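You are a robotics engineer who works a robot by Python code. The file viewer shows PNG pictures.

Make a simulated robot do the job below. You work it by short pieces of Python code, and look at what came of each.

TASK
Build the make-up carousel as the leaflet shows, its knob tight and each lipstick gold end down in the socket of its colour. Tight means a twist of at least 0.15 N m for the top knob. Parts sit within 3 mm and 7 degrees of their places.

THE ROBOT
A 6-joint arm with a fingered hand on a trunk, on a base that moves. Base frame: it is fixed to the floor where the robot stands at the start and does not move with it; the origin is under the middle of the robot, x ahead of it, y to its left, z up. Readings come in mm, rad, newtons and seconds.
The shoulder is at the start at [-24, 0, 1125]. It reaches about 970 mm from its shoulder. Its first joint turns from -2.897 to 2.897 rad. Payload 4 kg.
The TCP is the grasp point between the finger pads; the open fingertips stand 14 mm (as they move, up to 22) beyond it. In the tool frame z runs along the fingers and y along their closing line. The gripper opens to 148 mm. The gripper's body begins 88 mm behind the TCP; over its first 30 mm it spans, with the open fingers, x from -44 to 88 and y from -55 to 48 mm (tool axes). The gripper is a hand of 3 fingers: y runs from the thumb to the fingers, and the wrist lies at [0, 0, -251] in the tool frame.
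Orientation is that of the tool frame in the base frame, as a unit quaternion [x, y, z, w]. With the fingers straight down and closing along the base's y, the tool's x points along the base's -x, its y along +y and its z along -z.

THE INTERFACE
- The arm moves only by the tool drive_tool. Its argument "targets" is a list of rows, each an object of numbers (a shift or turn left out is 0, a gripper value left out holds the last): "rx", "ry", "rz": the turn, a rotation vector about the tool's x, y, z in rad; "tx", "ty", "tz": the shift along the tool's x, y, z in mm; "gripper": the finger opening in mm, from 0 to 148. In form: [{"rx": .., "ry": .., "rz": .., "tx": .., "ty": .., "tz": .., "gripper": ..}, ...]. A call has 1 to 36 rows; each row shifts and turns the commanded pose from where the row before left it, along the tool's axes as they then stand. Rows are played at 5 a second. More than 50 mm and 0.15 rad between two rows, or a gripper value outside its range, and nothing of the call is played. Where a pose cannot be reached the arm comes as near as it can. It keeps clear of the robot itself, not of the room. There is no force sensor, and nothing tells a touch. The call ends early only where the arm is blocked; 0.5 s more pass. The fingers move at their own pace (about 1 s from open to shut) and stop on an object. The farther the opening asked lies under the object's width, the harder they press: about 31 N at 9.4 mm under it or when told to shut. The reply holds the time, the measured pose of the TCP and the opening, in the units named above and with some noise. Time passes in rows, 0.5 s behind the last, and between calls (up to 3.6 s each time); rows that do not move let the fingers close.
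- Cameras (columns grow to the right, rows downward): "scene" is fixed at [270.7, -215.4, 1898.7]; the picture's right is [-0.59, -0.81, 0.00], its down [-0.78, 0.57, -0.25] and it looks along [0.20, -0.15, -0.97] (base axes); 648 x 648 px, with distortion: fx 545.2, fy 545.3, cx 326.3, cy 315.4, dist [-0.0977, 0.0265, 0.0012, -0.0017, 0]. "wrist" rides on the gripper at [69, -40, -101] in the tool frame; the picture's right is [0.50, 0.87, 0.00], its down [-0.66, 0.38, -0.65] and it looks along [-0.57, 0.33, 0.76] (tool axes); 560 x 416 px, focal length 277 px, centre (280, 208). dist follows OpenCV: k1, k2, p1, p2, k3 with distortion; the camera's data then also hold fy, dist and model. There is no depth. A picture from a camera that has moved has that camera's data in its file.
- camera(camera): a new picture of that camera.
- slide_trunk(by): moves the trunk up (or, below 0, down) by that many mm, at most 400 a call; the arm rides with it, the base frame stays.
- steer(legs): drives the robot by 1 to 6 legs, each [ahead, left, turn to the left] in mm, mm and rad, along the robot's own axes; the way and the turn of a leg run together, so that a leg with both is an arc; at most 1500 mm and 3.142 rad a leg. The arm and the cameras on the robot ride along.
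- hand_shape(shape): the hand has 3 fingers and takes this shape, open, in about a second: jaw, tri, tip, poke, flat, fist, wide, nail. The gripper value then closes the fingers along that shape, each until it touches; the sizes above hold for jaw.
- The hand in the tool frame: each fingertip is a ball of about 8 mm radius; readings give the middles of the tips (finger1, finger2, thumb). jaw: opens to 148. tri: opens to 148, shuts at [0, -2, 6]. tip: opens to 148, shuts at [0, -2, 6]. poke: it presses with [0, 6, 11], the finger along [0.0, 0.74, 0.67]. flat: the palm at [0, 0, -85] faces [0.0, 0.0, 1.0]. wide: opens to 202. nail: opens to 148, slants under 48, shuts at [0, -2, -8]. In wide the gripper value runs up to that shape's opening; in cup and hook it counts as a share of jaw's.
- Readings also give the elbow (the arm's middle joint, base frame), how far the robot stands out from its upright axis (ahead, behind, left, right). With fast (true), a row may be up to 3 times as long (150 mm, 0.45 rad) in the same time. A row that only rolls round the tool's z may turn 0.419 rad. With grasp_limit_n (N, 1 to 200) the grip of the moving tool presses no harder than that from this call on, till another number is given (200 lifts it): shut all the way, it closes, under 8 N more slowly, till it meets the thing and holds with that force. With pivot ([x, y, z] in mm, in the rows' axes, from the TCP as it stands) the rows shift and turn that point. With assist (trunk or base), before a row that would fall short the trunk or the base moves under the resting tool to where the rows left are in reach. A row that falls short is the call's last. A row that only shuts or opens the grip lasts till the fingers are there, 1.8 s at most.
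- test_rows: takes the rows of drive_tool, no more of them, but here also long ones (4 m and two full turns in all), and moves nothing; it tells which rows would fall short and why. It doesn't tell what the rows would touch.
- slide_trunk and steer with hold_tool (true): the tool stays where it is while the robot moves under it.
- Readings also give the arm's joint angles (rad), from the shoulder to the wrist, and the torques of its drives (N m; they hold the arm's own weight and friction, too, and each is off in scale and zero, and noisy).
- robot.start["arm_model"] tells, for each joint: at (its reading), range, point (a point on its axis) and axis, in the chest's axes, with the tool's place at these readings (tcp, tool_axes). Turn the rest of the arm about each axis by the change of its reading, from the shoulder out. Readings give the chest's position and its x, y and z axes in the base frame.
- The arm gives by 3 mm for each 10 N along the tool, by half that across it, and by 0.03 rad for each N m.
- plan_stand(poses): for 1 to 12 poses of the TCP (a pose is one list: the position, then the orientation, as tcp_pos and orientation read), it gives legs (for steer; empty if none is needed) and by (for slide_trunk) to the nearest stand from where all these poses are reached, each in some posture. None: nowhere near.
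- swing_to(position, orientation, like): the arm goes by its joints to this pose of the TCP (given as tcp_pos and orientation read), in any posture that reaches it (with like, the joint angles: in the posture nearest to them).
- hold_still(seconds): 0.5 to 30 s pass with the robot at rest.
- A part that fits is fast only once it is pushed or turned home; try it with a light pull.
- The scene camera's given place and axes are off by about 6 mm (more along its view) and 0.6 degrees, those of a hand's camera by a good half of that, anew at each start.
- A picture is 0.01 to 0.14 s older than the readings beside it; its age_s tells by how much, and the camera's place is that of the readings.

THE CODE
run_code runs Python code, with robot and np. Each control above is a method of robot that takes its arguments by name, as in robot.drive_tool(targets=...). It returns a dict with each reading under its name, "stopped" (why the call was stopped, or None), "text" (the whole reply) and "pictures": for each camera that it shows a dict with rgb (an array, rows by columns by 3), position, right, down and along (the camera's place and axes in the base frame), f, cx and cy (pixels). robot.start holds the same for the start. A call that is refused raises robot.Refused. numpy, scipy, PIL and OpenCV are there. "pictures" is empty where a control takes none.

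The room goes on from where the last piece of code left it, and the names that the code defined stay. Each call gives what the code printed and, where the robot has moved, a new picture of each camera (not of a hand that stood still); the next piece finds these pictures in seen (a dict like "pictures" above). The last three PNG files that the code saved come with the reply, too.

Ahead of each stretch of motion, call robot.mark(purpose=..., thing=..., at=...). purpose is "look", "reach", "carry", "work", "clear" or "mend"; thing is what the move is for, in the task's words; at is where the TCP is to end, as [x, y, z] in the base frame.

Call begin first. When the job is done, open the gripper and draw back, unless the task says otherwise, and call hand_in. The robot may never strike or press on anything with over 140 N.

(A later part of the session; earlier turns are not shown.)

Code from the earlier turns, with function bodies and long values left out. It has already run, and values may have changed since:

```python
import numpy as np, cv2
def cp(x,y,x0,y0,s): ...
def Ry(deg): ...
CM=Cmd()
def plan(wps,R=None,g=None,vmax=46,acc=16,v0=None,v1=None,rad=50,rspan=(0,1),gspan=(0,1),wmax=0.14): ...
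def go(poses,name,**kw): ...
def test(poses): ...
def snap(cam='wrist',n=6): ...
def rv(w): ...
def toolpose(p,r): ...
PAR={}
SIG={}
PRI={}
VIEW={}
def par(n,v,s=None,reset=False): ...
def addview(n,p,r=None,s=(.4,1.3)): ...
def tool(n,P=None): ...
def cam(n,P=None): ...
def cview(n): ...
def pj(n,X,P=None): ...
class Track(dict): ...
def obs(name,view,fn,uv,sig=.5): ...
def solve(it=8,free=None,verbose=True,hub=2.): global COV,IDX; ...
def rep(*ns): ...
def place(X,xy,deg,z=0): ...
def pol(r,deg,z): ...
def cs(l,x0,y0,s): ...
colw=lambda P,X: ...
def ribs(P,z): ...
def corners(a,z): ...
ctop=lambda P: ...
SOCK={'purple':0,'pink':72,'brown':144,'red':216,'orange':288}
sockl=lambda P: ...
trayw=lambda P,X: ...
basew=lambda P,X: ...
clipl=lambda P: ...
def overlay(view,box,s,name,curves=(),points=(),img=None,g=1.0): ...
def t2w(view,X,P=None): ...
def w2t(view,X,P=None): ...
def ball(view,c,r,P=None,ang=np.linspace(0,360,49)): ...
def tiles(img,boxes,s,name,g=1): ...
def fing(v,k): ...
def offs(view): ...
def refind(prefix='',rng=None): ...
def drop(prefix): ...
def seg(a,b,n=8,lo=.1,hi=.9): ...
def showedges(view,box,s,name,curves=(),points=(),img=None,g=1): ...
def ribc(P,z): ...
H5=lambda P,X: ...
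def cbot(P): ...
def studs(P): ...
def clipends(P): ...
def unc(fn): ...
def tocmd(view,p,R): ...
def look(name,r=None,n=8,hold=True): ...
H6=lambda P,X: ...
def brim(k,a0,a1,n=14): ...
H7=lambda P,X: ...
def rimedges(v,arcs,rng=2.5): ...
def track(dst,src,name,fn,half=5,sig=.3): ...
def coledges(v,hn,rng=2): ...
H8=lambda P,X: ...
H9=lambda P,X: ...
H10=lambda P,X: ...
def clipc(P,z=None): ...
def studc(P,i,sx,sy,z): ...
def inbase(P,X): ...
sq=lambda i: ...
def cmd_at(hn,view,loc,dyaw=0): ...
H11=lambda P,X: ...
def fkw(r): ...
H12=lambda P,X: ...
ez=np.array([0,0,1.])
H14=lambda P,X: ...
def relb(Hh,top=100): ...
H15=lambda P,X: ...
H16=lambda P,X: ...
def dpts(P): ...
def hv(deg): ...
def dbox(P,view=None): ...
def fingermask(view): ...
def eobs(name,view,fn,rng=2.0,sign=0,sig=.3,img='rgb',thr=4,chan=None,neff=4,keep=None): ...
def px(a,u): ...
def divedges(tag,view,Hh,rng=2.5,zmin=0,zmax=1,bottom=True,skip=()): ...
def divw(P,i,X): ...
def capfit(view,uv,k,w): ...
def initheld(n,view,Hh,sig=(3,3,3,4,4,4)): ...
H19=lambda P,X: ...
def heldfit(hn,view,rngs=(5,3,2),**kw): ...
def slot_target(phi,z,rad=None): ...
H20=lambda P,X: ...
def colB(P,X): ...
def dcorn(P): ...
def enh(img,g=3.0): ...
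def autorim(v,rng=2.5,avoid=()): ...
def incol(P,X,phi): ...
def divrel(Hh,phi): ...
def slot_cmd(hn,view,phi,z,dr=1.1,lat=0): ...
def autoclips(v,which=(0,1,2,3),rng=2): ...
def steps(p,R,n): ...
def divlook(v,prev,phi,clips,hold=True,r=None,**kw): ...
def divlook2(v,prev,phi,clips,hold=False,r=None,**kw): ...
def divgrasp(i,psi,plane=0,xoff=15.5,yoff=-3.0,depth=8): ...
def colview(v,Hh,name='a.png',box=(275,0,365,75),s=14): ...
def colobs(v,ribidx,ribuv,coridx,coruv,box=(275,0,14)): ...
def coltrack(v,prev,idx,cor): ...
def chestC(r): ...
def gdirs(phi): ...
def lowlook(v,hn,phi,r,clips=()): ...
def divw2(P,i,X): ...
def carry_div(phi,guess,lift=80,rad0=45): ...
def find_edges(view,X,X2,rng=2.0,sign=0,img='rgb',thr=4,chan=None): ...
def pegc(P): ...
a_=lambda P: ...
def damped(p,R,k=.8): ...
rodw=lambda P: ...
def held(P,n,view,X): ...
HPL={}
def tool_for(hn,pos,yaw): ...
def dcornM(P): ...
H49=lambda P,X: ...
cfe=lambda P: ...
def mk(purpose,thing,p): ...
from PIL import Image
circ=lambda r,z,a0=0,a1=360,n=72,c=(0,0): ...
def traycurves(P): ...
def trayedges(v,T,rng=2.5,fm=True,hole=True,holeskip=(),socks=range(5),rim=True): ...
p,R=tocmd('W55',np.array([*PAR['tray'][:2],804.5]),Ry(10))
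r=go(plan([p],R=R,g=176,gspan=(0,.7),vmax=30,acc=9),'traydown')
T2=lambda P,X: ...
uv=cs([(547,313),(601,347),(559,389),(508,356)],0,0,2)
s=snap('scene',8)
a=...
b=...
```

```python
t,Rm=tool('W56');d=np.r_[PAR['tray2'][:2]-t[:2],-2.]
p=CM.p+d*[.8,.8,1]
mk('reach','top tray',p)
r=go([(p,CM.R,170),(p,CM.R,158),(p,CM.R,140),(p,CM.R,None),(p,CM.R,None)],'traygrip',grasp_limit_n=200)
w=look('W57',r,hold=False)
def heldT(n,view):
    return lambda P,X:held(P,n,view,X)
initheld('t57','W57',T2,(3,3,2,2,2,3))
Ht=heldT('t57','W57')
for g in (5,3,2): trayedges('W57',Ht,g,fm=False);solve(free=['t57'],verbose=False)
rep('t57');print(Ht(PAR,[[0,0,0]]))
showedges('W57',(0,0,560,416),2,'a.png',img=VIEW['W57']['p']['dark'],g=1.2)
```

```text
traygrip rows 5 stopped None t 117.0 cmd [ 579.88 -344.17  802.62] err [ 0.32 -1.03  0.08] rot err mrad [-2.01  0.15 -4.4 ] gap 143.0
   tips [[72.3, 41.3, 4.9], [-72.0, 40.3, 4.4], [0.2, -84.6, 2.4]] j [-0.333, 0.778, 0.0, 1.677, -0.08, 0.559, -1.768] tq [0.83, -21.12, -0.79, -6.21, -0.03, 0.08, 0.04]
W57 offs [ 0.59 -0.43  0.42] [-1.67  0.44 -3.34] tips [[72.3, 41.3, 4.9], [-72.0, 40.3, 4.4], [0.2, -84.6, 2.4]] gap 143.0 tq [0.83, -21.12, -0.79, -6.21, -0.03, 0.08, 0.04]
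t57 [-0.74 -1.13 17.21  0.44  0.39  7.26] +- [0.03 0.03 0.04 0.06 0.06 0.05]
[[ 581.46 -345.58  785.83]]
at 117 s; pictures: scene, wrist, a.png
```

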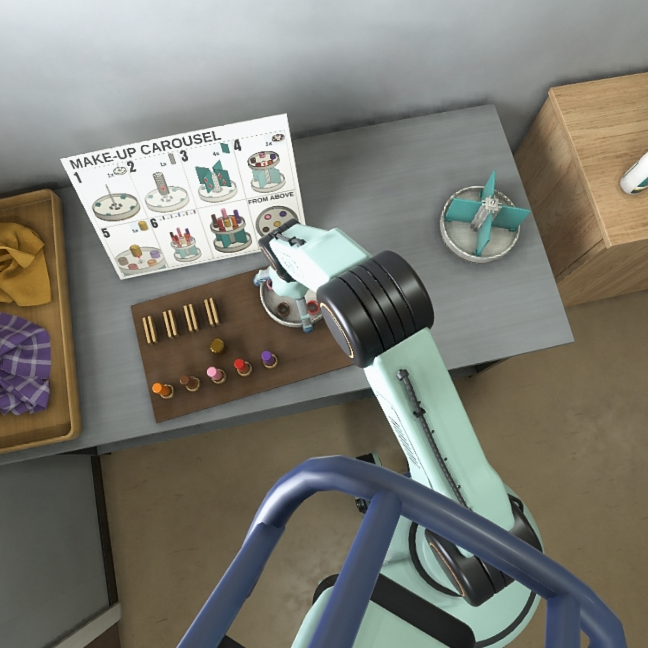

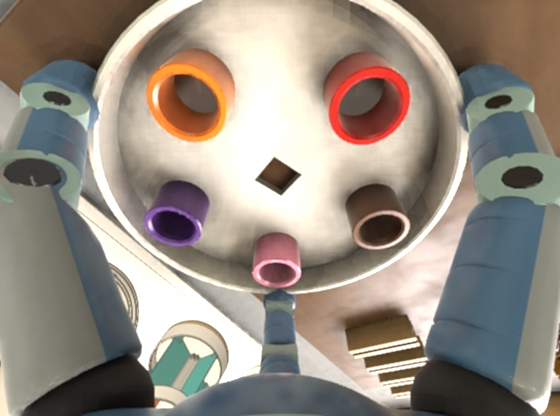

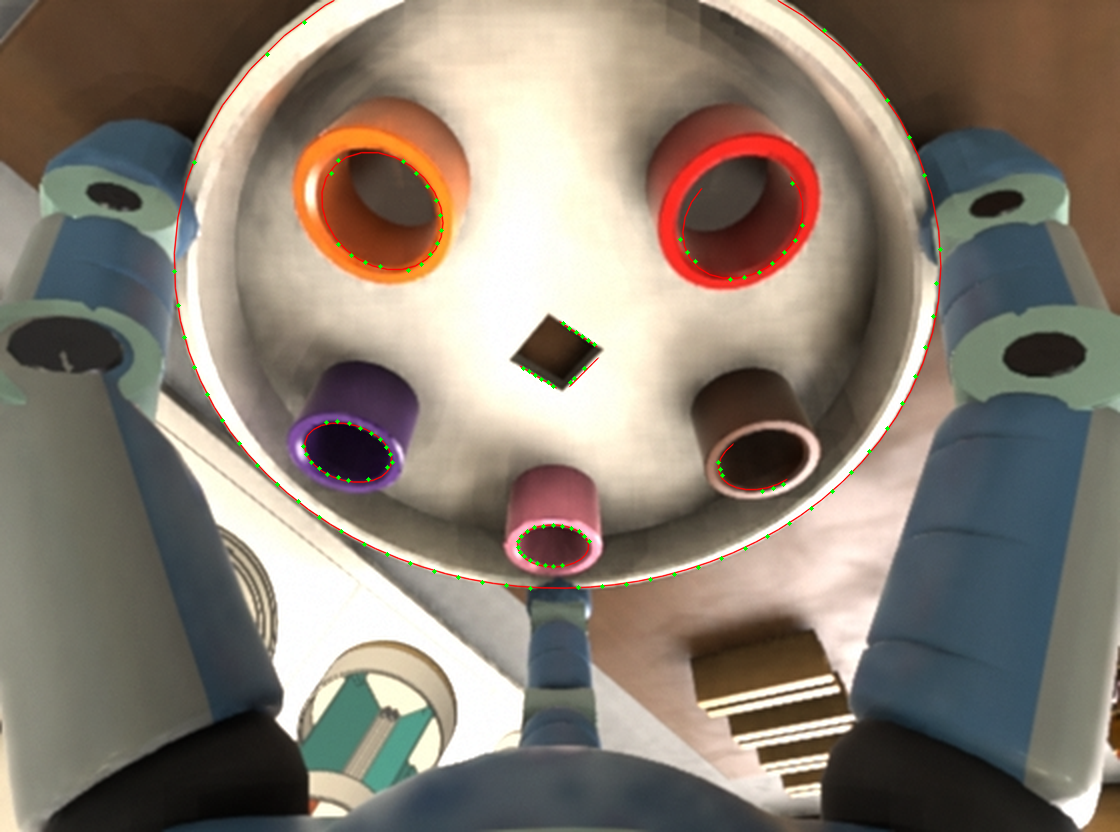

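```python
for g in (3,2,2): trayedges('W57',Ht,g,fm=False);solve(free=['t57'],verbose=False)
rep('t57');print(Ht(PAR,[[0,0,0]]))
pegyaw=lambda P:P['base'][2]+P['colb'][4]
pegtop=lambda P:colB(P,[[0,0,P['cH'][0]+P['chp'][0]]])[0]
print(pegtop(PAR),pegyaw(PAR),rodw(PAR)[1])
tgt=pegtop(PAR)*[1,1,0]+[0,0,918]
p,R=tool_for('t57',tgt,pegyaw(PAR));p,R=tocmd('W53',p,R);print(p,R.as_quat())
first=[(CM.p.copy(),CM.R,130)];CM.g=130
ps=plan([CM.p+ez*110,np.array([540,-500,975.]),p+ez*45,p],R=R,rspan=(.12,.85),rad=45,vmax=42,acc=11)
for q in ps: print(q[0],q[2])
test(first+ps)
```

```text
t57 [-0.59 -1.74 17.3  -0.14  0.08  6.63] +- [0.03 0.03 0.04 0.06 0.05 0.04]
[[ 581.41 -346.21  785.74]]
[ 467.88 -756.1   903.93] -45.863153601323326 [ 467.61 -756.67  913.65]
[ 468.28 -753.45  934.1 ] [0.34 0.94 0.   0.  ]
[ 579.88 -344.17  811.77] None
[ 579.88 -344.17  831.43] None
[ 579.88 -344.17  861.59] None
[ 578.09 -351.2   899.99] None
[ 570.65 -380.24  926.87] None
[ 561.18 -417.24  941.87] None
[ 551.7  -454.3   956.71] None
[ 541.84 -492.09  969.18] None
[ 531.15 -531.2   975.19] None
[ 520.   -570.67  976.14] None
[ 508.83 -610.16  976.78] None
[ 497.66 -649.64  977.42] None
[ 486.48 -689.12  978.06] None
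[ 475.91 -726.49  976.75] None
[ 469.68 -748.5   960.16] None
[ 468.34 -753.22  942.28] None
[ 468.28 -753.45  934.1 ] None
18 every row is in reach
fingertips at the last pose, as now bent (base frame): [[439.0, -677.0, 930.0], [550.0, -769.0, 931.0], [415.0, -820.0, 932.0]]
at 117 s; pictures: scene, wrist
```

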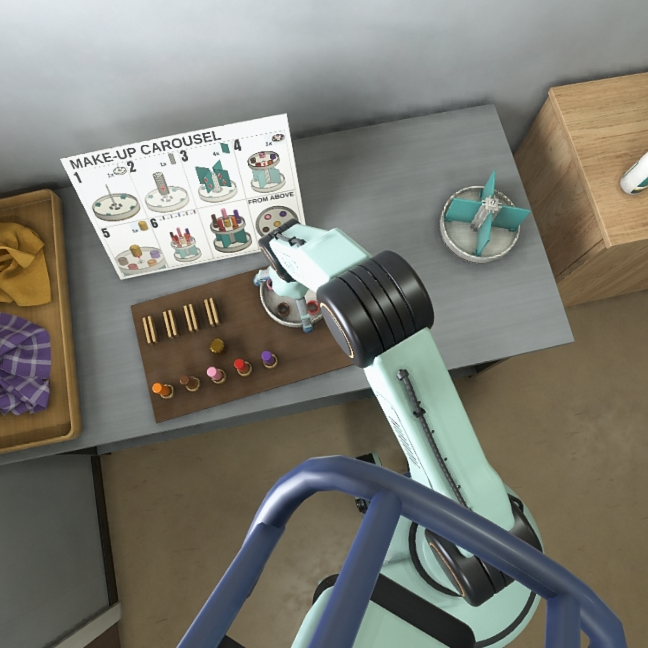

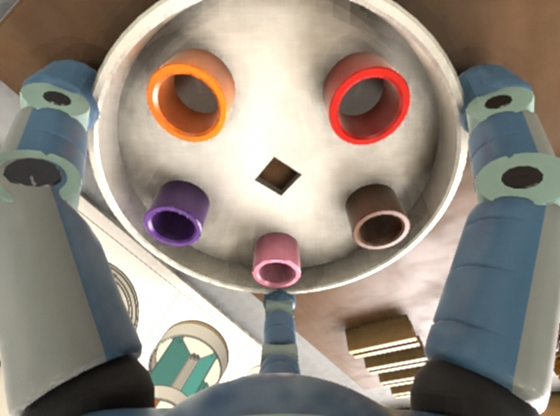

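```python
mk('carry','top tray',p)
r=go(first+ps,'traycarry')
w=look('W58',r,hold=False)
par('t58',PAR['t57'],(3,3,3,3,3,3),True);HPL['t58']=0
Ht=heldT('t58','W58')
for g in (6,4,3,2,2): trayedges('W58',Ht,g,fm=False,hole=False);solve(free=['t58'],verbose=False)
rep('t58');print(Ht(PAR,[[0,0,0]]),pegtop(PAR))
showedges('W58',(0,0,560,416),2,'a.png',img=VIEW['W58']['p']['dark'],g=1.2)
def pegcurves(P): return [colB(P,pegc(P)[[0,1,2,3,0]]),circ(3,0,c=(0,0),n=20)+rodw(P)[1]]
a=overlay('W58',(245,145,315,205),10,None,[Ht(PAR,corners(PAR['th'][0],PAR['tzf'][0])[[0,1,2,3,0]]),Ht(PAR,corners(PAR['th'][0],0)[[0,1,2,3,0]])]+pegcurves(PAR))
b=overlay('W58',(245,145,315,205),10,None)
Image.fromarray(np.hstack([a,b])).save('b.png')
```

```text
traycarry rows 18 stopped None t 121.1 cmd [ 468.28 -753.45  934.1 ] err [ 0.92 -0.85  1.6 ] rot err mrad [-0.49  2.39 -0.08] gap 141.5
   tips [[70.6, 40.2, 5.0], [-71.3, 39.6, 4.5], [-0.2, -84.3, 3.9]] j [0.412, 0.74, 0.0, 1.278, 0.063, 1.004, -1.751] tq [1.42, -24.67, -0.75, -8.41, 0.07, -0.03, 0.07]
W58 offs [ 0.68 -0.88  2.  ] [-0.06  2.37 -0.62] tips [[70.6, 40.2, 5.0], [-71.3, 39.6, 4.5], [-0.2, -84.3, 3.9]] gap 141.5 tq [1.42, -24.67, -0.75, -8.41, 0.07, -0.03, 0.07]
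t58 [-0.43 -1.83 17.74 -0.57  0.31  6.36] +- [0.03 0.03 0.04 0.05 0.06 0.04]
[[ 468.13 -756.02  918.35]] [ 467.88 -756.1   903.93]
at 121 s; pictures: scene, wrist, a.png, b.png
```

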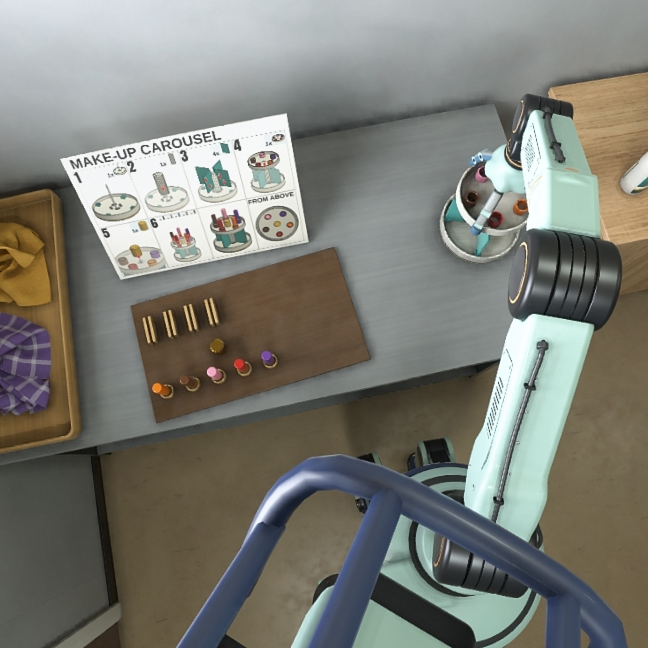

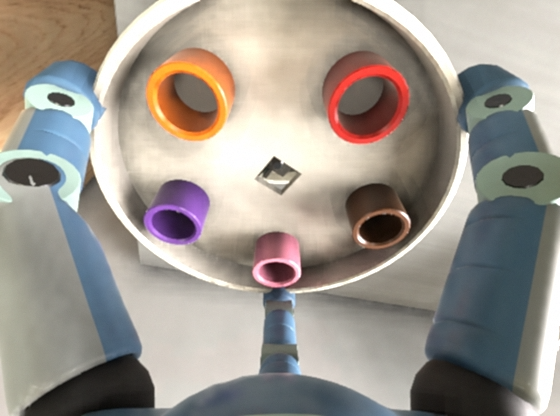

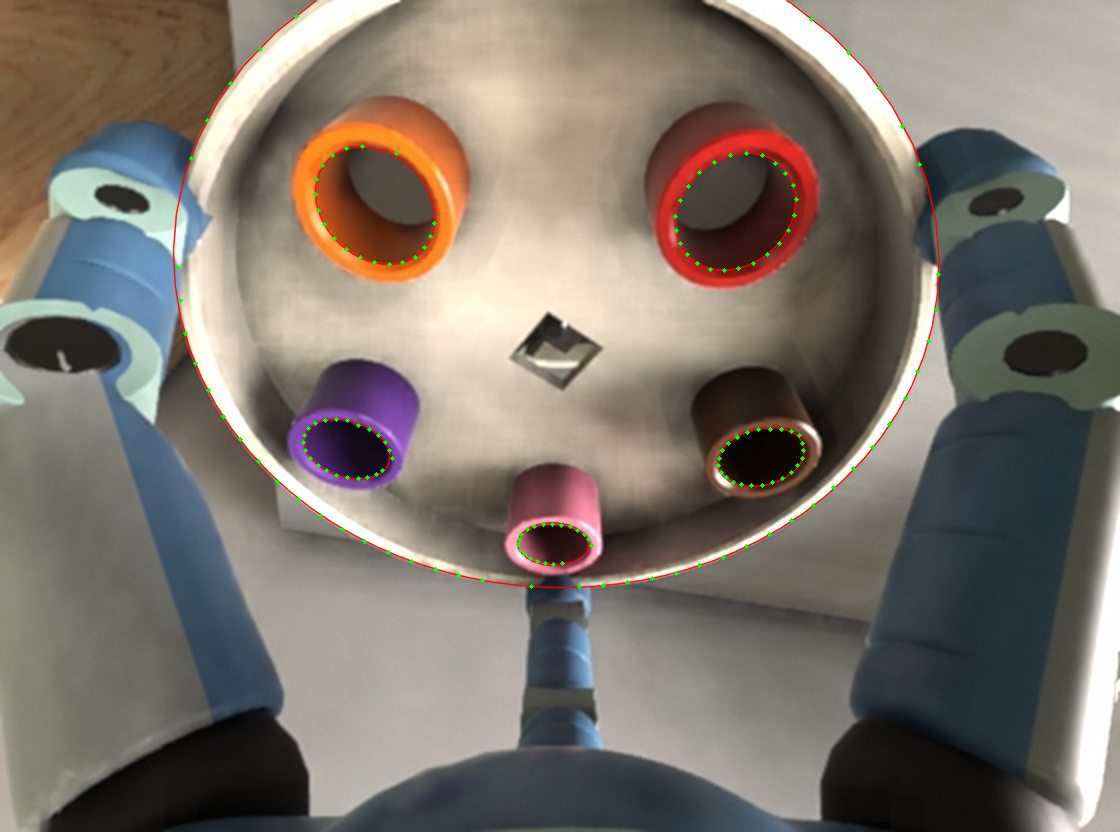

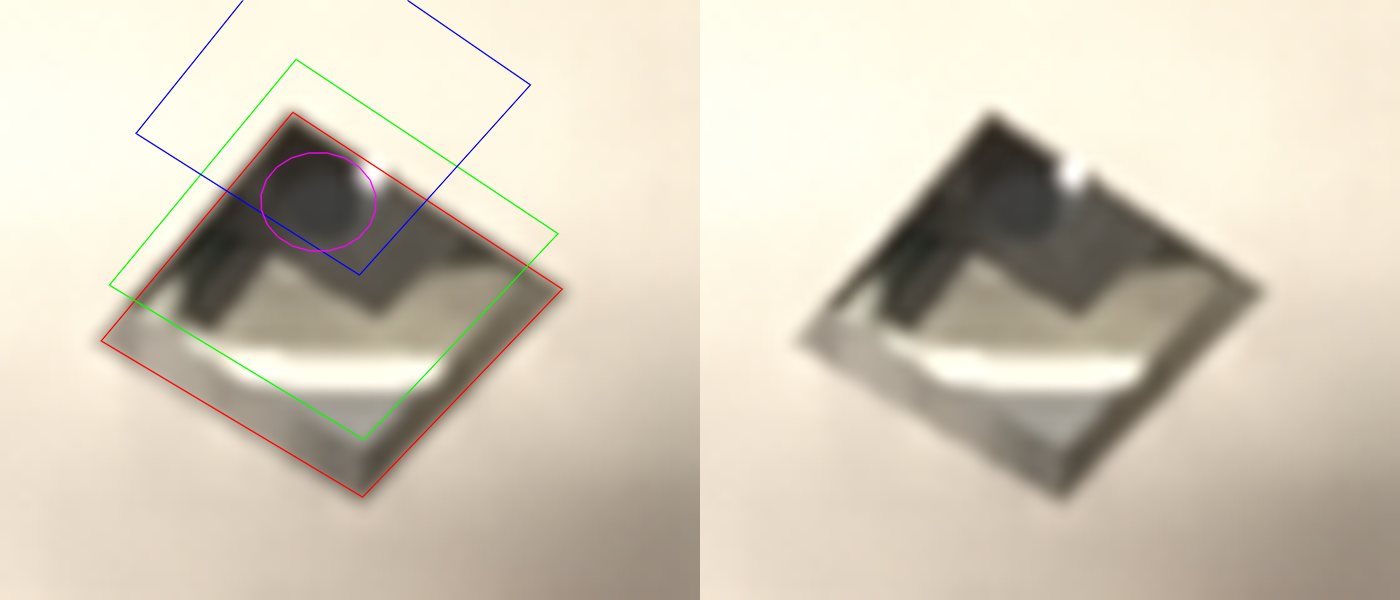

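```python
def holefit(v,Ht,rng=1.5,low=True,top=(0,1,2,3)):
    drop(v+' trh');drop(v+' trl')
    for i in top:
        eobs(f'{v} trh{i}',v,lambda P,i=i:Ht(P,seg(*corners(P['th'][0],P['tzf'][0])[[i,(i+1)%4]],6,.15,.85)),rng,-1,.2,neff=2,thr=5)
print(pj('W58',Ht(PAR,corners(PAR['th'][0],PAR['tzf'][0]))))
holefit('W58',Ht)
eobs('W58 trl1','W58',lambda P:Ht(P,seg(*corners(P['th'][0],0)[[1,2]],6,.3,.85)),1.5,0,.2,neff=2,thr=5)
eobs('W58 trl2','W58',lambda P:Ht(P,seg(*corners(P['th'][0],0)[[2,3]],6,.15,.7)),1.5,0,.2,neff=2,thr=5)
solve(verbose=False)
rep('t58','tzf','tzr','tzs','th','tRo','zm','vt_W58');print(Ht(PAR,[[0,0,0]]),pegtop(PAR))
coltop=lambda P:colB(P,corners(P['ca'][0],P['cH'][0])[[0,1,2,3,0]])
showedges('W58',(245,145,315,205),14,'a.png',[Ht(PAR,corners(PAR['th'][0],0)[[0,1,2,3,0]]),coltop(PAR)]+pegcurves(PAR)+[basew(PAR,circ(PAR['bRo'][0],PAR['bzr'][0]))],g=.7)
```

```text
[[273.79 155.74]
 [300.72 173.41]
 [280.77 194.21]
 [254.63 178.59]]
t58 [-0.55 -1.78 17.48 -0.57  0.32  6.34] +- [0.15 0.1  0.3  0.06 0.06 0.23]
tzf [4.44] +- [0.13]
tzr [20.89] +- [0.13]
tzs [23.65] +- [0.13]
th [8.2] +- [0.03]
tRo [78.23] +- [0.16]
zm [786.68] +- [0.25]
vt_W58 [0. 0. 0.] +- [0.4 0.4 0.4]
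[[ 468.26 -756.05  918.62]] [ 467.92 -756.13  903.6 ]
at 121 s; pictures: a.png
```

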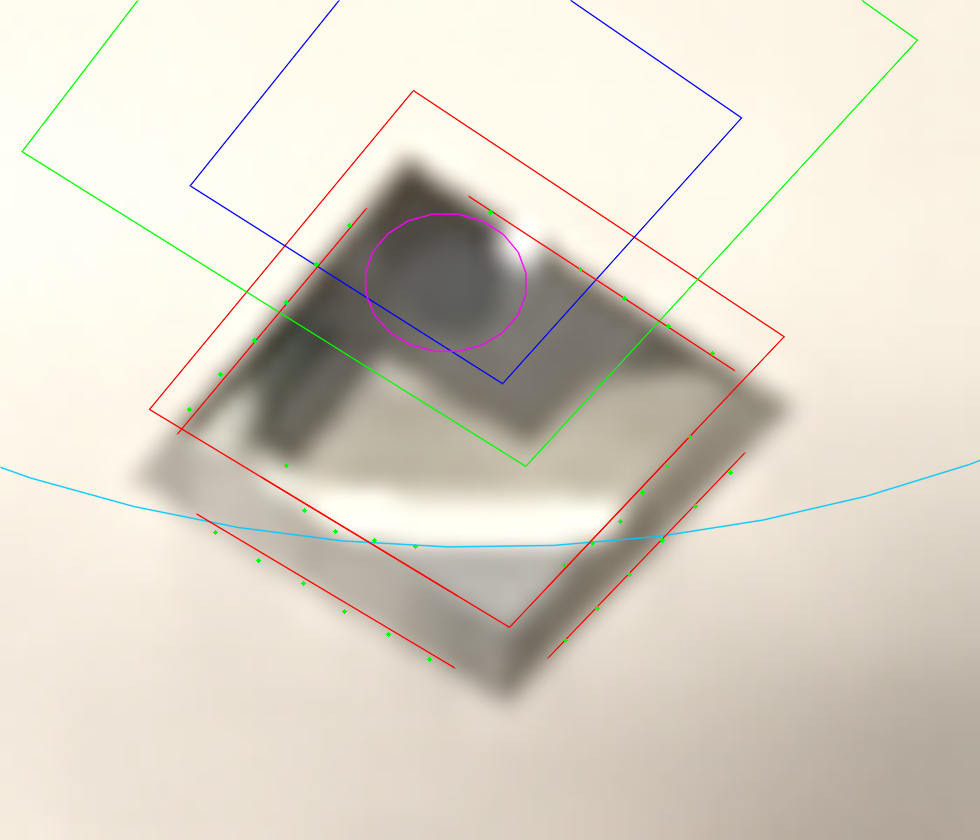

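```python
drop('W58 trl')
look_dir=place([1,0,0],(0,0),-39+30)[0]
tgt=pegtop(PAR)+ez*1.6-look_dir*.2
p,R=tocmd('W58',*tool_for('t58',tgt,pegyaw(PAR)));print(p-CM.p,(R*CM.R.inv()).as_rotvec()*1e3)
p,R=damped(p,R,.7)
mk('carry','top tray',p)
r=go(steps(p,R,3),'traylow')
def traylook(v,r,prev):
    global Ht
    w=look(v,r,hold=False);n='t'+v[1:];par(n,PAR[prev],(1,1,1,1,1,1),True);HPL[n]=0;Ht=heldT(n,v)
    for g in (3,2): trayedges(v,Ht,g,fm=False,hole=False);solve(free=[n],verbose=False)
    rep(n);print('tray',Ht(PAR,[[0,0,0]])[0],'peg',pegtop(PAR),'in column',incol(PAR,Ht(PAR,[[0,0,0],[50,0,0],[0,50,0]]),0))
    a=overlay(v,(245,140,315,205),10,None,[Ht(PAR,corners(PAR['th'][0],PAR['tzf'][0])[[0,1,2,3,0]]),Ht(PAR,corners(PAR['th'][0],0)[[0,1,2,3,0]])]+pegcurves(PAR)+[coltop(PAR)],g=.7)
    b=overlay(v,(245,140,315,205),10,None,g=.7)
    Image.fromarray(np.hstack([a,b])).save('b.png')
traylook('W59',r,'t58')
```

```text
[ -0.48   0.15 -13.44] [-11.57   2.6   -4.17]
traylow rows 3 stopped None t 122.2 cmd [ 467.94 -753.34  920.66] err [ 2.56 -0.86  1.74] rot err mrad [-3.97 -1.42  3.46] gap 141.6
   tips [[70.0, 39.3, 5.2], [-70.7, 39.0, 4.2], [0.0, -84.9, 4.5]] j [0.407, 0.752, 0.0, 1.297, 0.056, 0.962, -1.742] tq [1.91, -24.62, -0.72, -8.23, 0.11, 0.06, 0.02]
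W59 offs [ 1.95 -0.96  1.28] [-2.4  -1.44  2.82] tips [[70.0, 39.3, 5.2], [-70.7, 39.0, 4.2], [0.0, -84.9, 4.5]] gap 141.6 tq [1.91, -24.62, -0.72, -8.23, 0.11, 0.06, 0.02]
t59 [-0.6  -2.11 17.55 -0.49  0.29  6.44] +- [0.03 0.03 0.04 0.05 0.06 0.04]
tray [ 469.05 -756.52  904.42] peg [ 467.92 -756.13  903.6 ] in column [[  1.07   0.54 105.52]
 [ 51.07   0.66 105.72]
 [  0.95  50.54 105.58]]
at 122 s; pictures: scene, wrist, b.png
```

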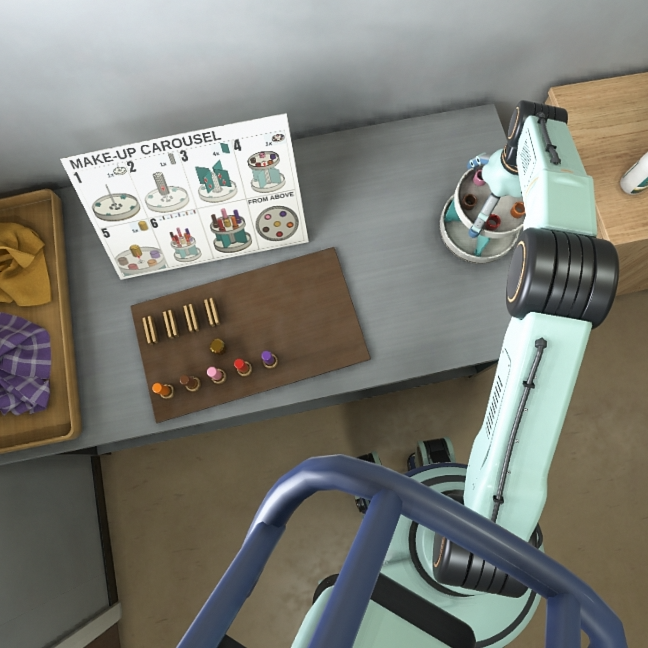

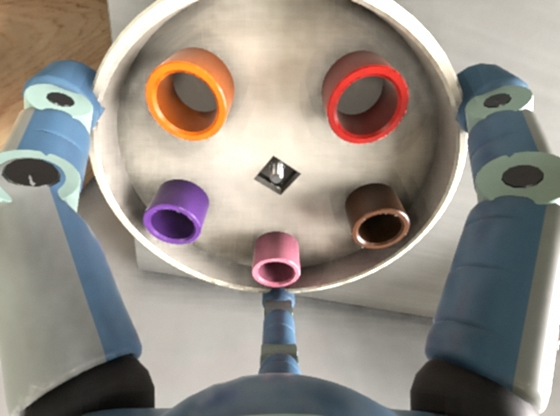

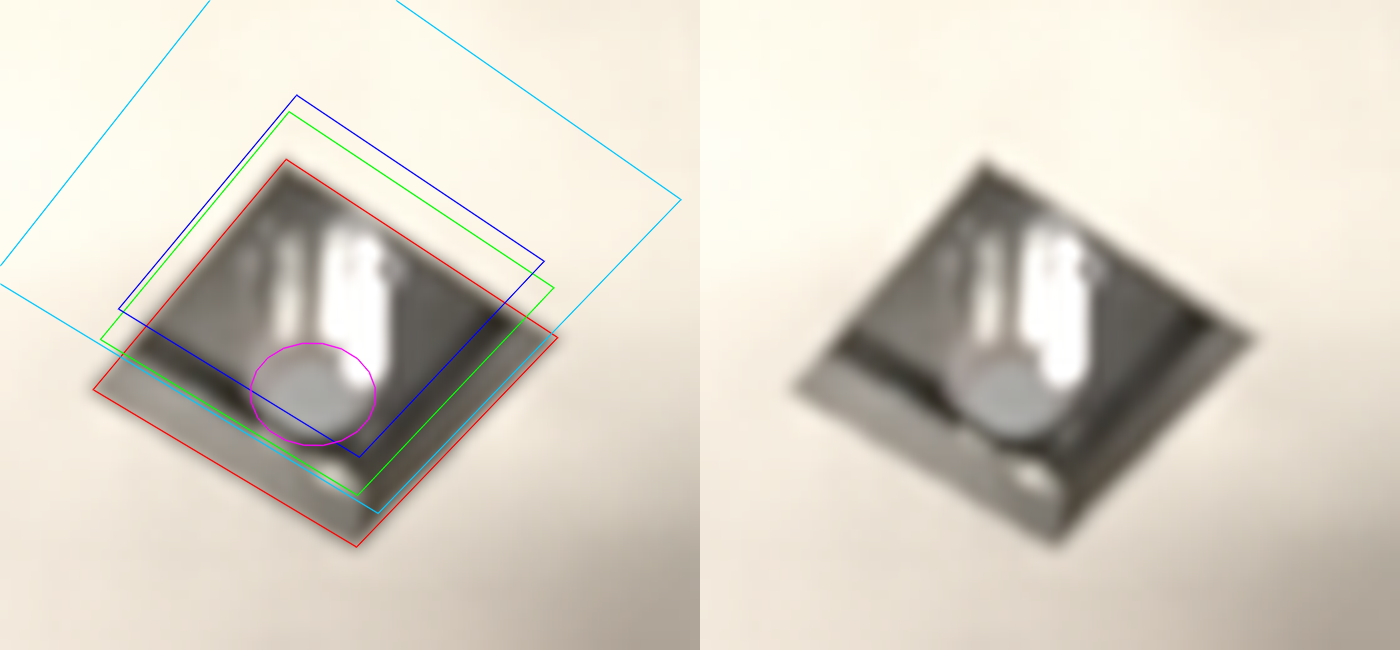

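```python
p=CM.p+[-.7,.3,0]
mk('carry','top tray',p)
r=go(steps(p,CM.R,1),'traycorr')
traylook('W60',r,'t59')
```

```text
traycorr rows 1 stopped None t 122.7 cmd [ 467.24 -753.04  920.66] err [1.66 0.04 0.14] rot err mrad [-3.96 -1.43  1.57] gap 141.5
   tips [[70.0, 39.3, 5.2], [-70.7, 39.0, 4.2], [0.0, -84.9, 4.5]] j [0.407, 0.75, 0.0, 1.302, 0.056, 0.96, -1.744] tq [1.69, -24.22, -0.62, -8.7, 0.08, 0.09, 0.1]
W60 offs [ 1.82 -0.22 -0.14] [-1.92 -0.94  3.09] tips [[70.0, 39.3, 5.2], [-70.7, 39.0, 4.2], [0.0, -84.9, 4.5]] gap 141.5 tq [1.69, -24.22, -0.62, -8.7, 0.08, 0.09, 0.1]
t60 [-0.49 -2.27 17.59 -0.48  0.35  6.33] +- [0.03 0.03 0.04 0.05 0.06 0.04]
tray [ 468.03 -755.53  902.95] peg [ 467.92 -756.13  903.6 ] in column [[ -0.36   0.51 104.05]
 [ 49.64   0.73 104.16]
 [ -0.58  50.51 104.1 ]]
at 123 s; pictures: scene, wrist, b.png
```

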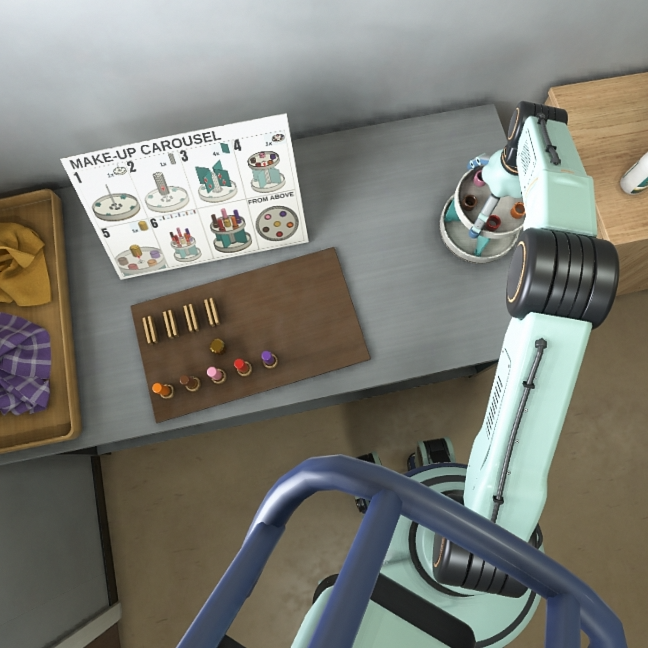

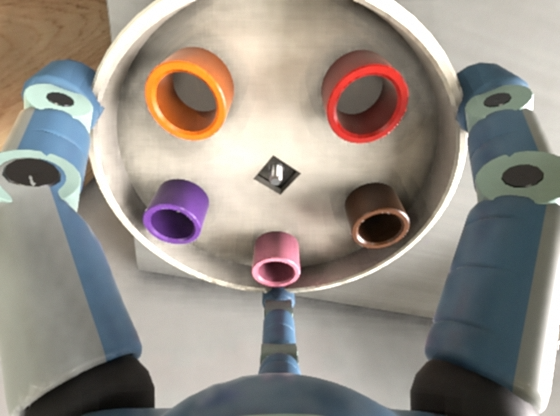

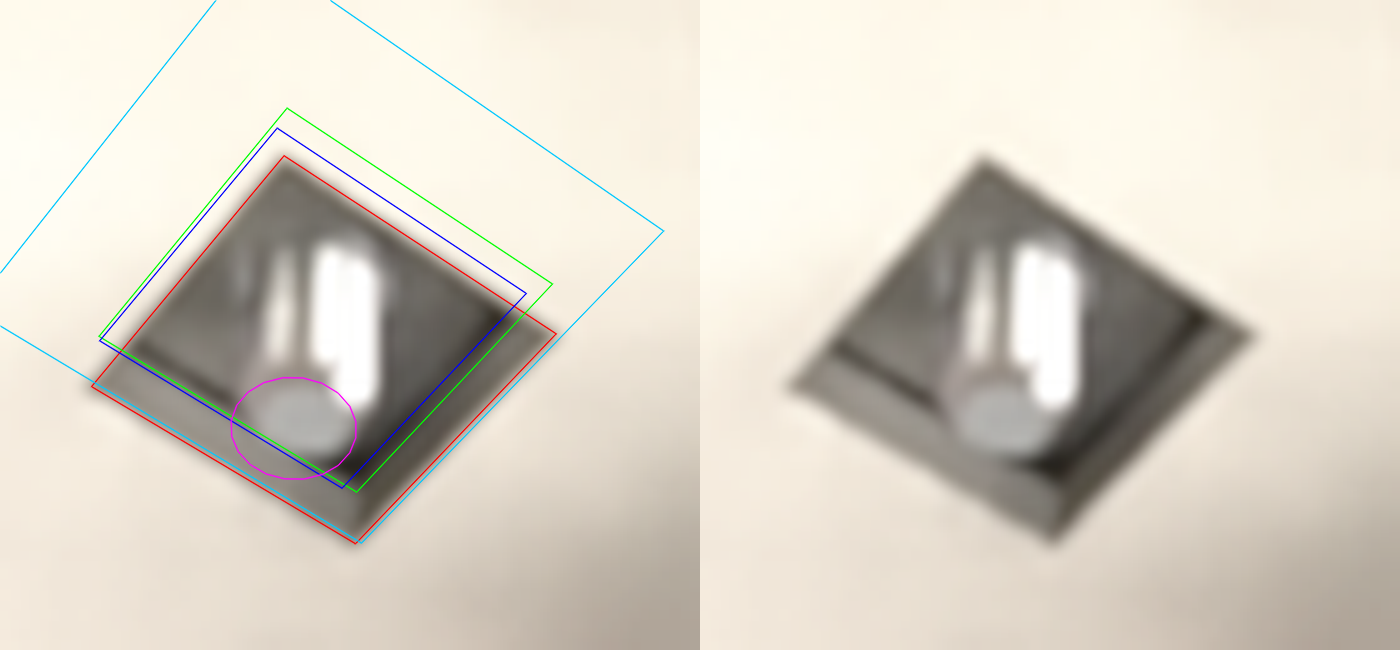

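```python
obs('W58 rod','W58',lambda P:rodw(P)[1:],[cp(322,203,245,145,10)],.35)
obs('W59 rod','W59',lambda P:rodw(P)[1:],[cp(316,398,245,140,10)],.3)
obs('W60 rod','W60',lambda P:rodw(P)[1:],[cp(304,420,245,140,10)],.3)
for v in('W59','W60'): holefit(v,heldT('t'+v[1:],v),top=(0,3))
solve(verbose=False)
for v in('W58','W59','W60'):
    H_=heldT('t'+v[1:],v);print(v,*unc(lambda P:incol(P,H_(P,[[0,0,0]]),0)),PAR['vt_'+v])
rep('rtip','rod','colb','cH','chp','cpg','th')
v='W60';a=overlay(v,(245,140,315,205),14,'b.png',[Ht(PAR,corners(PAR['th'][0],PAR['tzf'][0])[[0,1,2,3,0]]),Ht(PAR,corners(PAR['th'][0],0)[[0,1,2,3,0]])]+pegcurves(PAR),g=.7)
```

```text
W58 [  0.18   0.07 119.4 ] [0.34 0.28 0.59] [-0.06 -0.13 -0.02]
W59 [  0.98   0.28 105.13] [0.34 0.27 0.58] [-0.14 -0.09 -0.09]
W60 [  0.07   0.24 103.97] [0.34 0.27 0.58] [ 0.21 -0.46  0.22]
rtip [ 0.11 -0.24] +- [0.09 0.08]
rod [114.57] +- [0.33]
colb [-0.03  0.18 -0.06  0.15 -0.55] +- [0.33 0.33 0.32 0.31 0.38]
cH [100.54] +- [0.31]
chp [4.31] +- [0.07]
cpg [7.69] +- [0.05]
th [8.19] +- [0.03]
at 123 s; pictures: b.png
```

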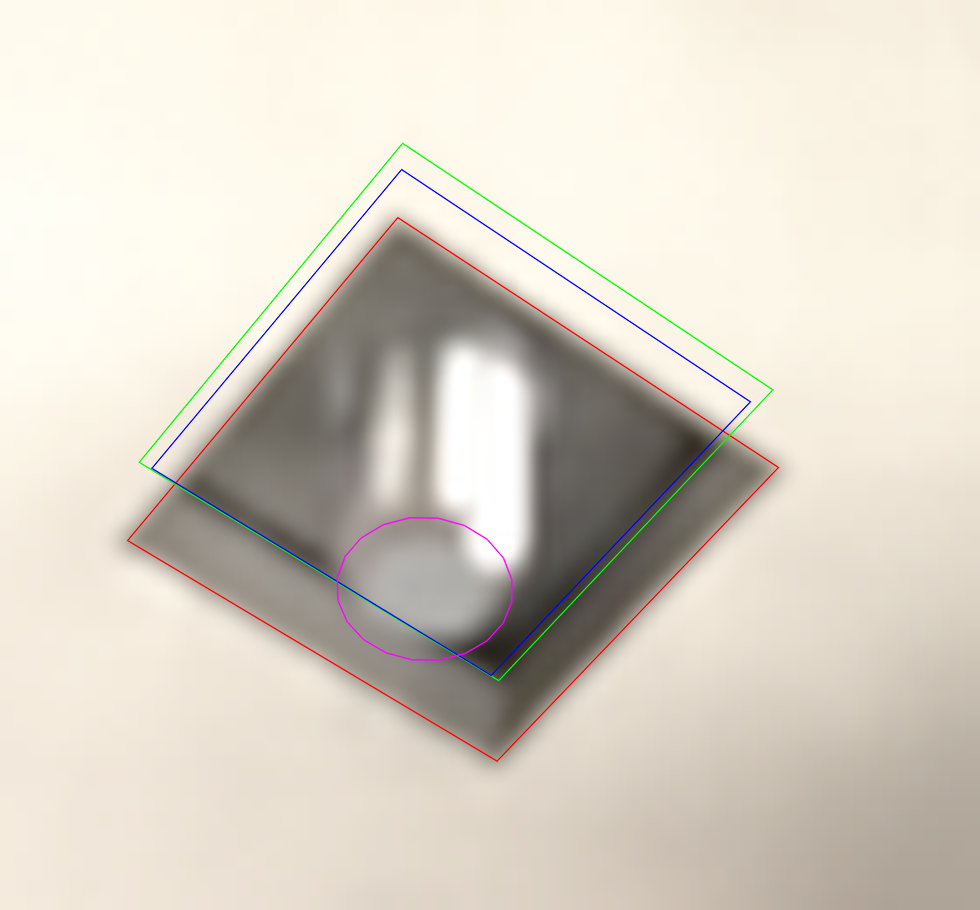

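```python
p0=CM.p-look_dir*.15
poses=[(p0-ez*d,CM.R,None) for d in (1.5,3.5,5.0)]
mk('carry','top tray',poses[-1][0])
r=go(poses,'trayseat')
traylook('W61',r,'t60')
```

```text
trayseat rows 3 stopped None t 123.8 cmd [ 467.09 -753.02  915.66] err [ 1.31 -1.28  1.24] rot err mrad [-3.96 -1.43  1.57] gap 141.5
   tips [[70.0, 39.3, 5.2], [-70.7, 39.0, 4.2], [0.0, -84.9, 4.5]] j [0.407, 0.756, 0.0, 1.307, 0.056, 0.948, -1.745] tq [1.5, -24.81, -0.62, -8.21, 0.06, 0.1, 0.08]
W61 offs [ 1.46 -1.21  0.8 ] [-2.91 -1.79  2.64] tips [[70.0, 39.3, 5.2], [-70.7, 39.0, 4.2], [0.0, -84.9, 4.5]] gap 141.5 tq [1.5, -24.81, -0.62, -8.21, 0.06, 0.1, 0.08]
t61 [-0.42 -2.34 17.72 -0.48  0.31  6.47] +- [0.03 0.03 0.04 0.05 0.06 0.04]
tray [ 467.43 -756.52  898.77] peg [ 467.88 -756.08  903.92] in column [[-0.   -0.62 99.7 ]
 [50.   -0.55 99.91]
 [-0.08 49.38 99.75]]
at 124 s; pictures: scene, wrist, b.png
```

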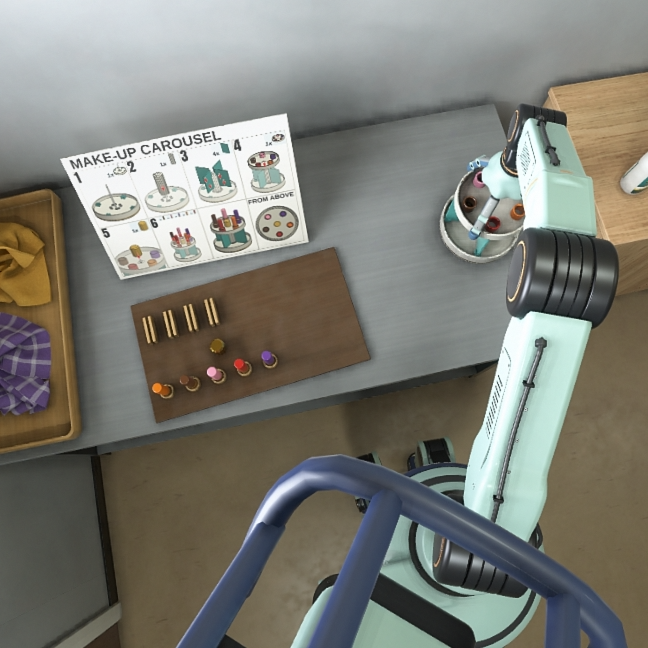

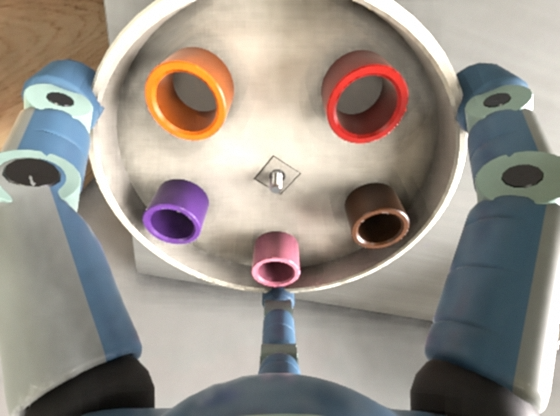

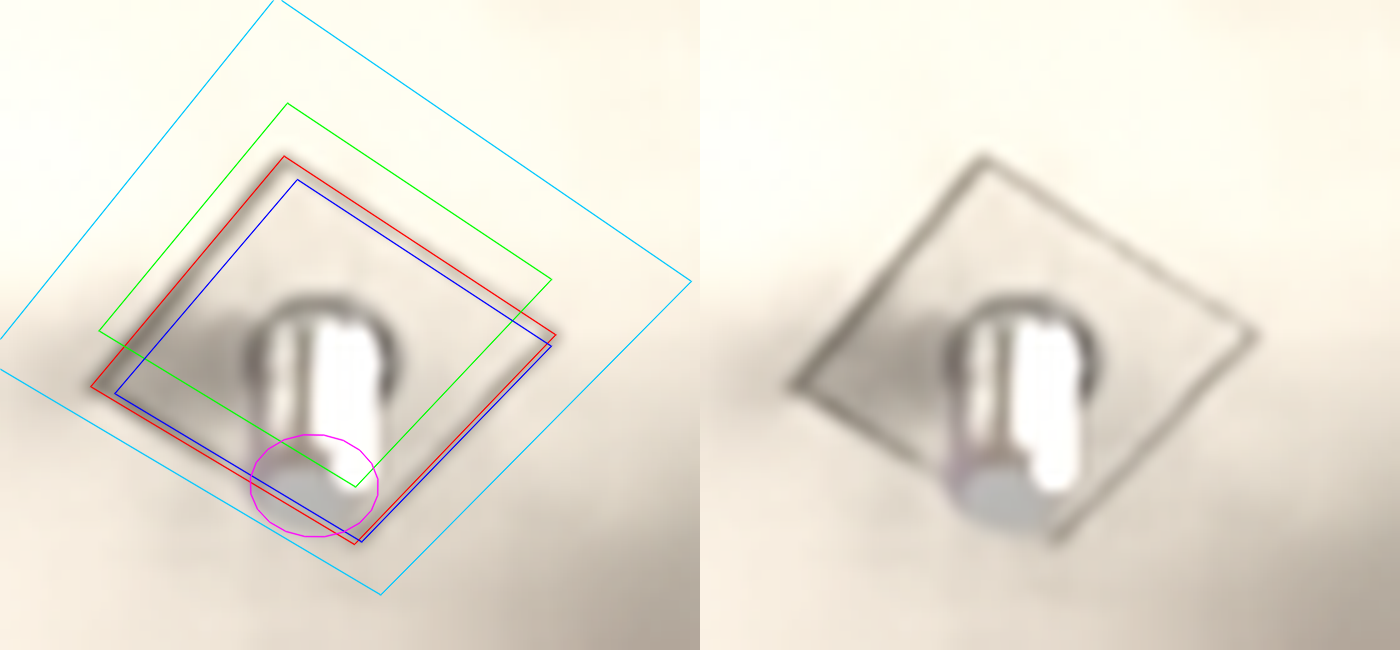

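```python
p0=CM.p-ez*.9
up=p0+ez*58
poses=[(p0,CM.R,None),(p0,CM.R,196)]
CM.p=p0.copy();CM.g=196
ps=plan([up],v1=15,acc=10)
CM.p=p0+ez*.9;CM.g=130
mk('clear','top tray',up)
r=go(poses+ps,'trayrel')
r=robot.hand_shape(shape='jaw');CM.g=148
w=look('W62',r,hold=False)
par('trayC',[*pegtop(PAR)[:2],pegyaw(PAR),pegtop(PAR)[2]-PAR['chp'][0],0,0],(2,2,2,1,.5,.5),True)
def mkT(n):
    def T(P,X):
        c=P[n];X=np.atleast_2d(np.array(X,float));return place(X,(0,0),c[2])@rv(np.radians([c[4],c[5],0])).T+[c[0],c[1],c[3]]
    return T
TC=mkT('trayC')
for g in (4,2): trayedges('W62',TC,g,fm=False,hole=False);solve(free=['trayC'],verbose=False)
rep('trayC');print(pegtop(PAR),pegyaw(PAR))
showedges('W62',(100,0,460,260),3,'a.png',pegcurves(PAR),img=VIEW['W62']['p']['dark'],g=1.2)
```

```text
trayrel rows 6 stopped None t 126.2 cmd [ 467.09 -753.02  972.76] err [ 1.61 -0.68  0.84] rot err mrad [-3.96 -1.43  1.57] gap 196.6
   tips [[92.8, 52.9, -10.1], [-92.0, 52.5, -9.5], [-0.4, -106.2, -11.2]] j [0.412, 0.681, 0.0, 1.274, 0.052, 1.056, -1.742] tq [1.66, -22.25, -0.44, -8.47, 0.12, 0.14, 0.09]
W62 offs [ 1.43 -1.5   0.18] [-3.59 -1.11  2.69] tips [[72.2, 41.1, 4.8], [-71.7, 41.2, 4.5], [0.2, -82.1, 6.1]] gap 147.8 tq [1.79, -23.03, -0.9, -8.18, 0.07, 0.07, 0.04]
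trayC [ 467.49 -756.86  -45.87  898.79   -0.23    0.03] +- [0.06 0.04 0.05 0.09 0.1  0.1 ]
[ 467.88 -756.08  903.92] -45.86383886308698
at 127 s; pictures: scene, wrist, a.png
```

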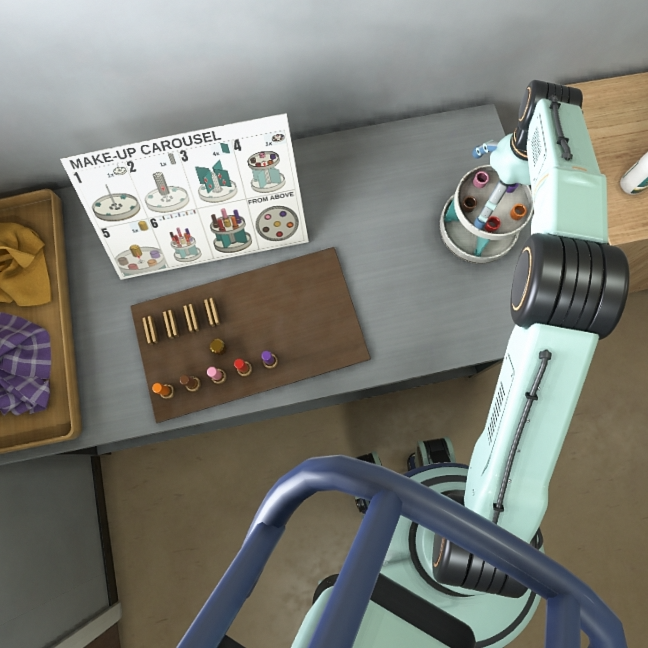

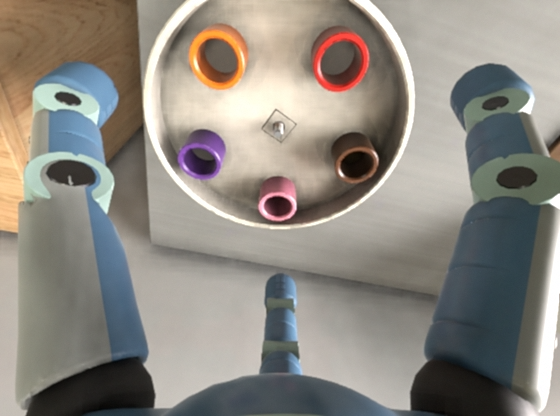

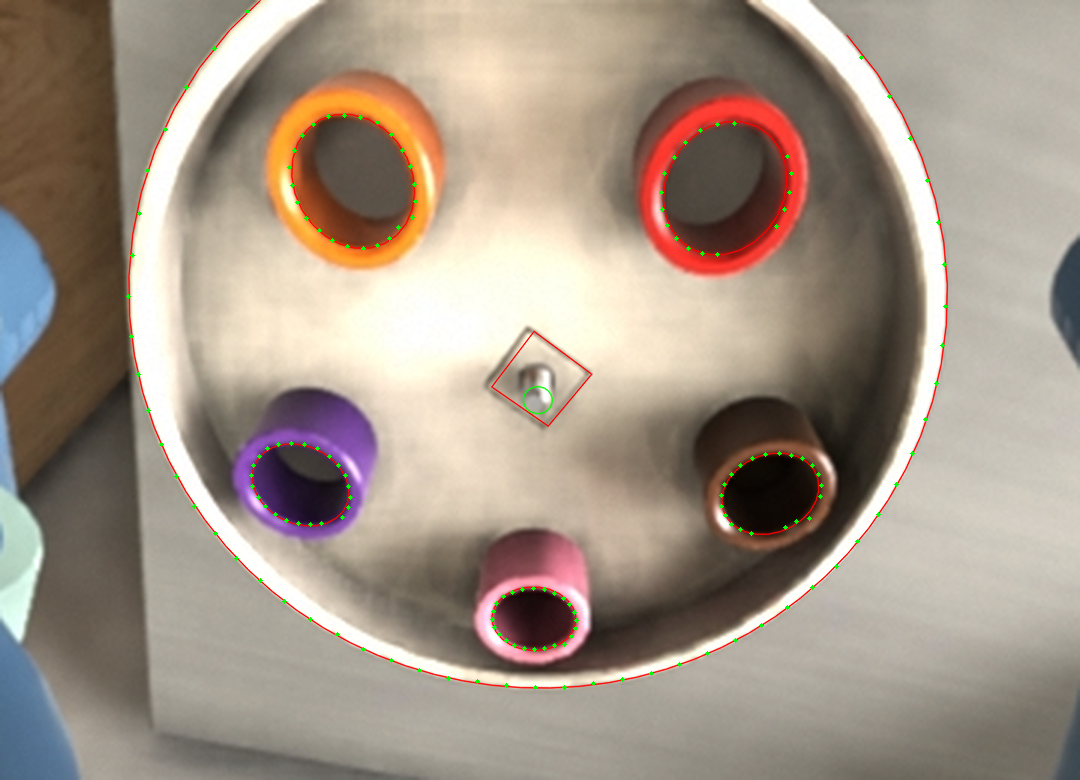

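```python
hov=np.array([PAR['knob'][0]-.3,PAR['knob'][1]+.3,884])
ps=plan([np.array([505,-540,973.]),np.array([566,-205,925.]),hov],R=-44,g=48,gspan=(.1,.8),rad=50)
mk('reach','knob',hov)
r=go(ps,'toknob')
w=look('W63',r,hold=False)
def knobcurves(T,P): return [T(P,circ(P['kr'][0],z,n=36)) for z in (0,P['kh'][0])]
par('kr',[14],2);par('kh',[37],4)
KW=lambda P,X:place(X,P['knob'],0,P['zm'][0])
overlay('W63',(0,0,560,416),2,'a.png',knobcurves(KW,PAR)+[circ(9.3,PAR['zl'][0],c=PAR['l_'+c]) for c in SOCK]);
a=overlay('W63',(235,70,325,190),7,None,knobcurves(KW,PAR));b=overlay('W63',(235,70,325,190),7,None,g=.7)
Image.fromarray(np.hstack([a,b])).save('b.png')
```

```text
toknob rows 17 stopped None t 130.9 cmd [ 577.19 -143.24  884.  ] err [ 2.71 -1.56  1.6 ] rot err mrad [0.   0.   1.74] gap 47.7
   tips [[27.3, 15.6, 5.8], [-26.8, 15.7, 6.4], [0.1, -32.1, 6.6]] j [-0.712, 0.682, 0.0, 1.614, -0.126, 0.749, -0.428] tq [-0.53, -22.3, -0.69, -7.04, 0.2, -0.01, 0.03]
W63 offs [ 2.42 -1.25  1.24] [0.51 0.04 1.26] tips [[27.3, 15.6, 5.8], [-26.8, 15.7, 6.4], [0.1, -32.1, 6.6]] gap 47.7 tq [-0.53, -22.3, -0.69, -7.04, 0.2, -0.01, 0.03]
at 131 s; pictures: scene, wrist, a.png, b.png
```

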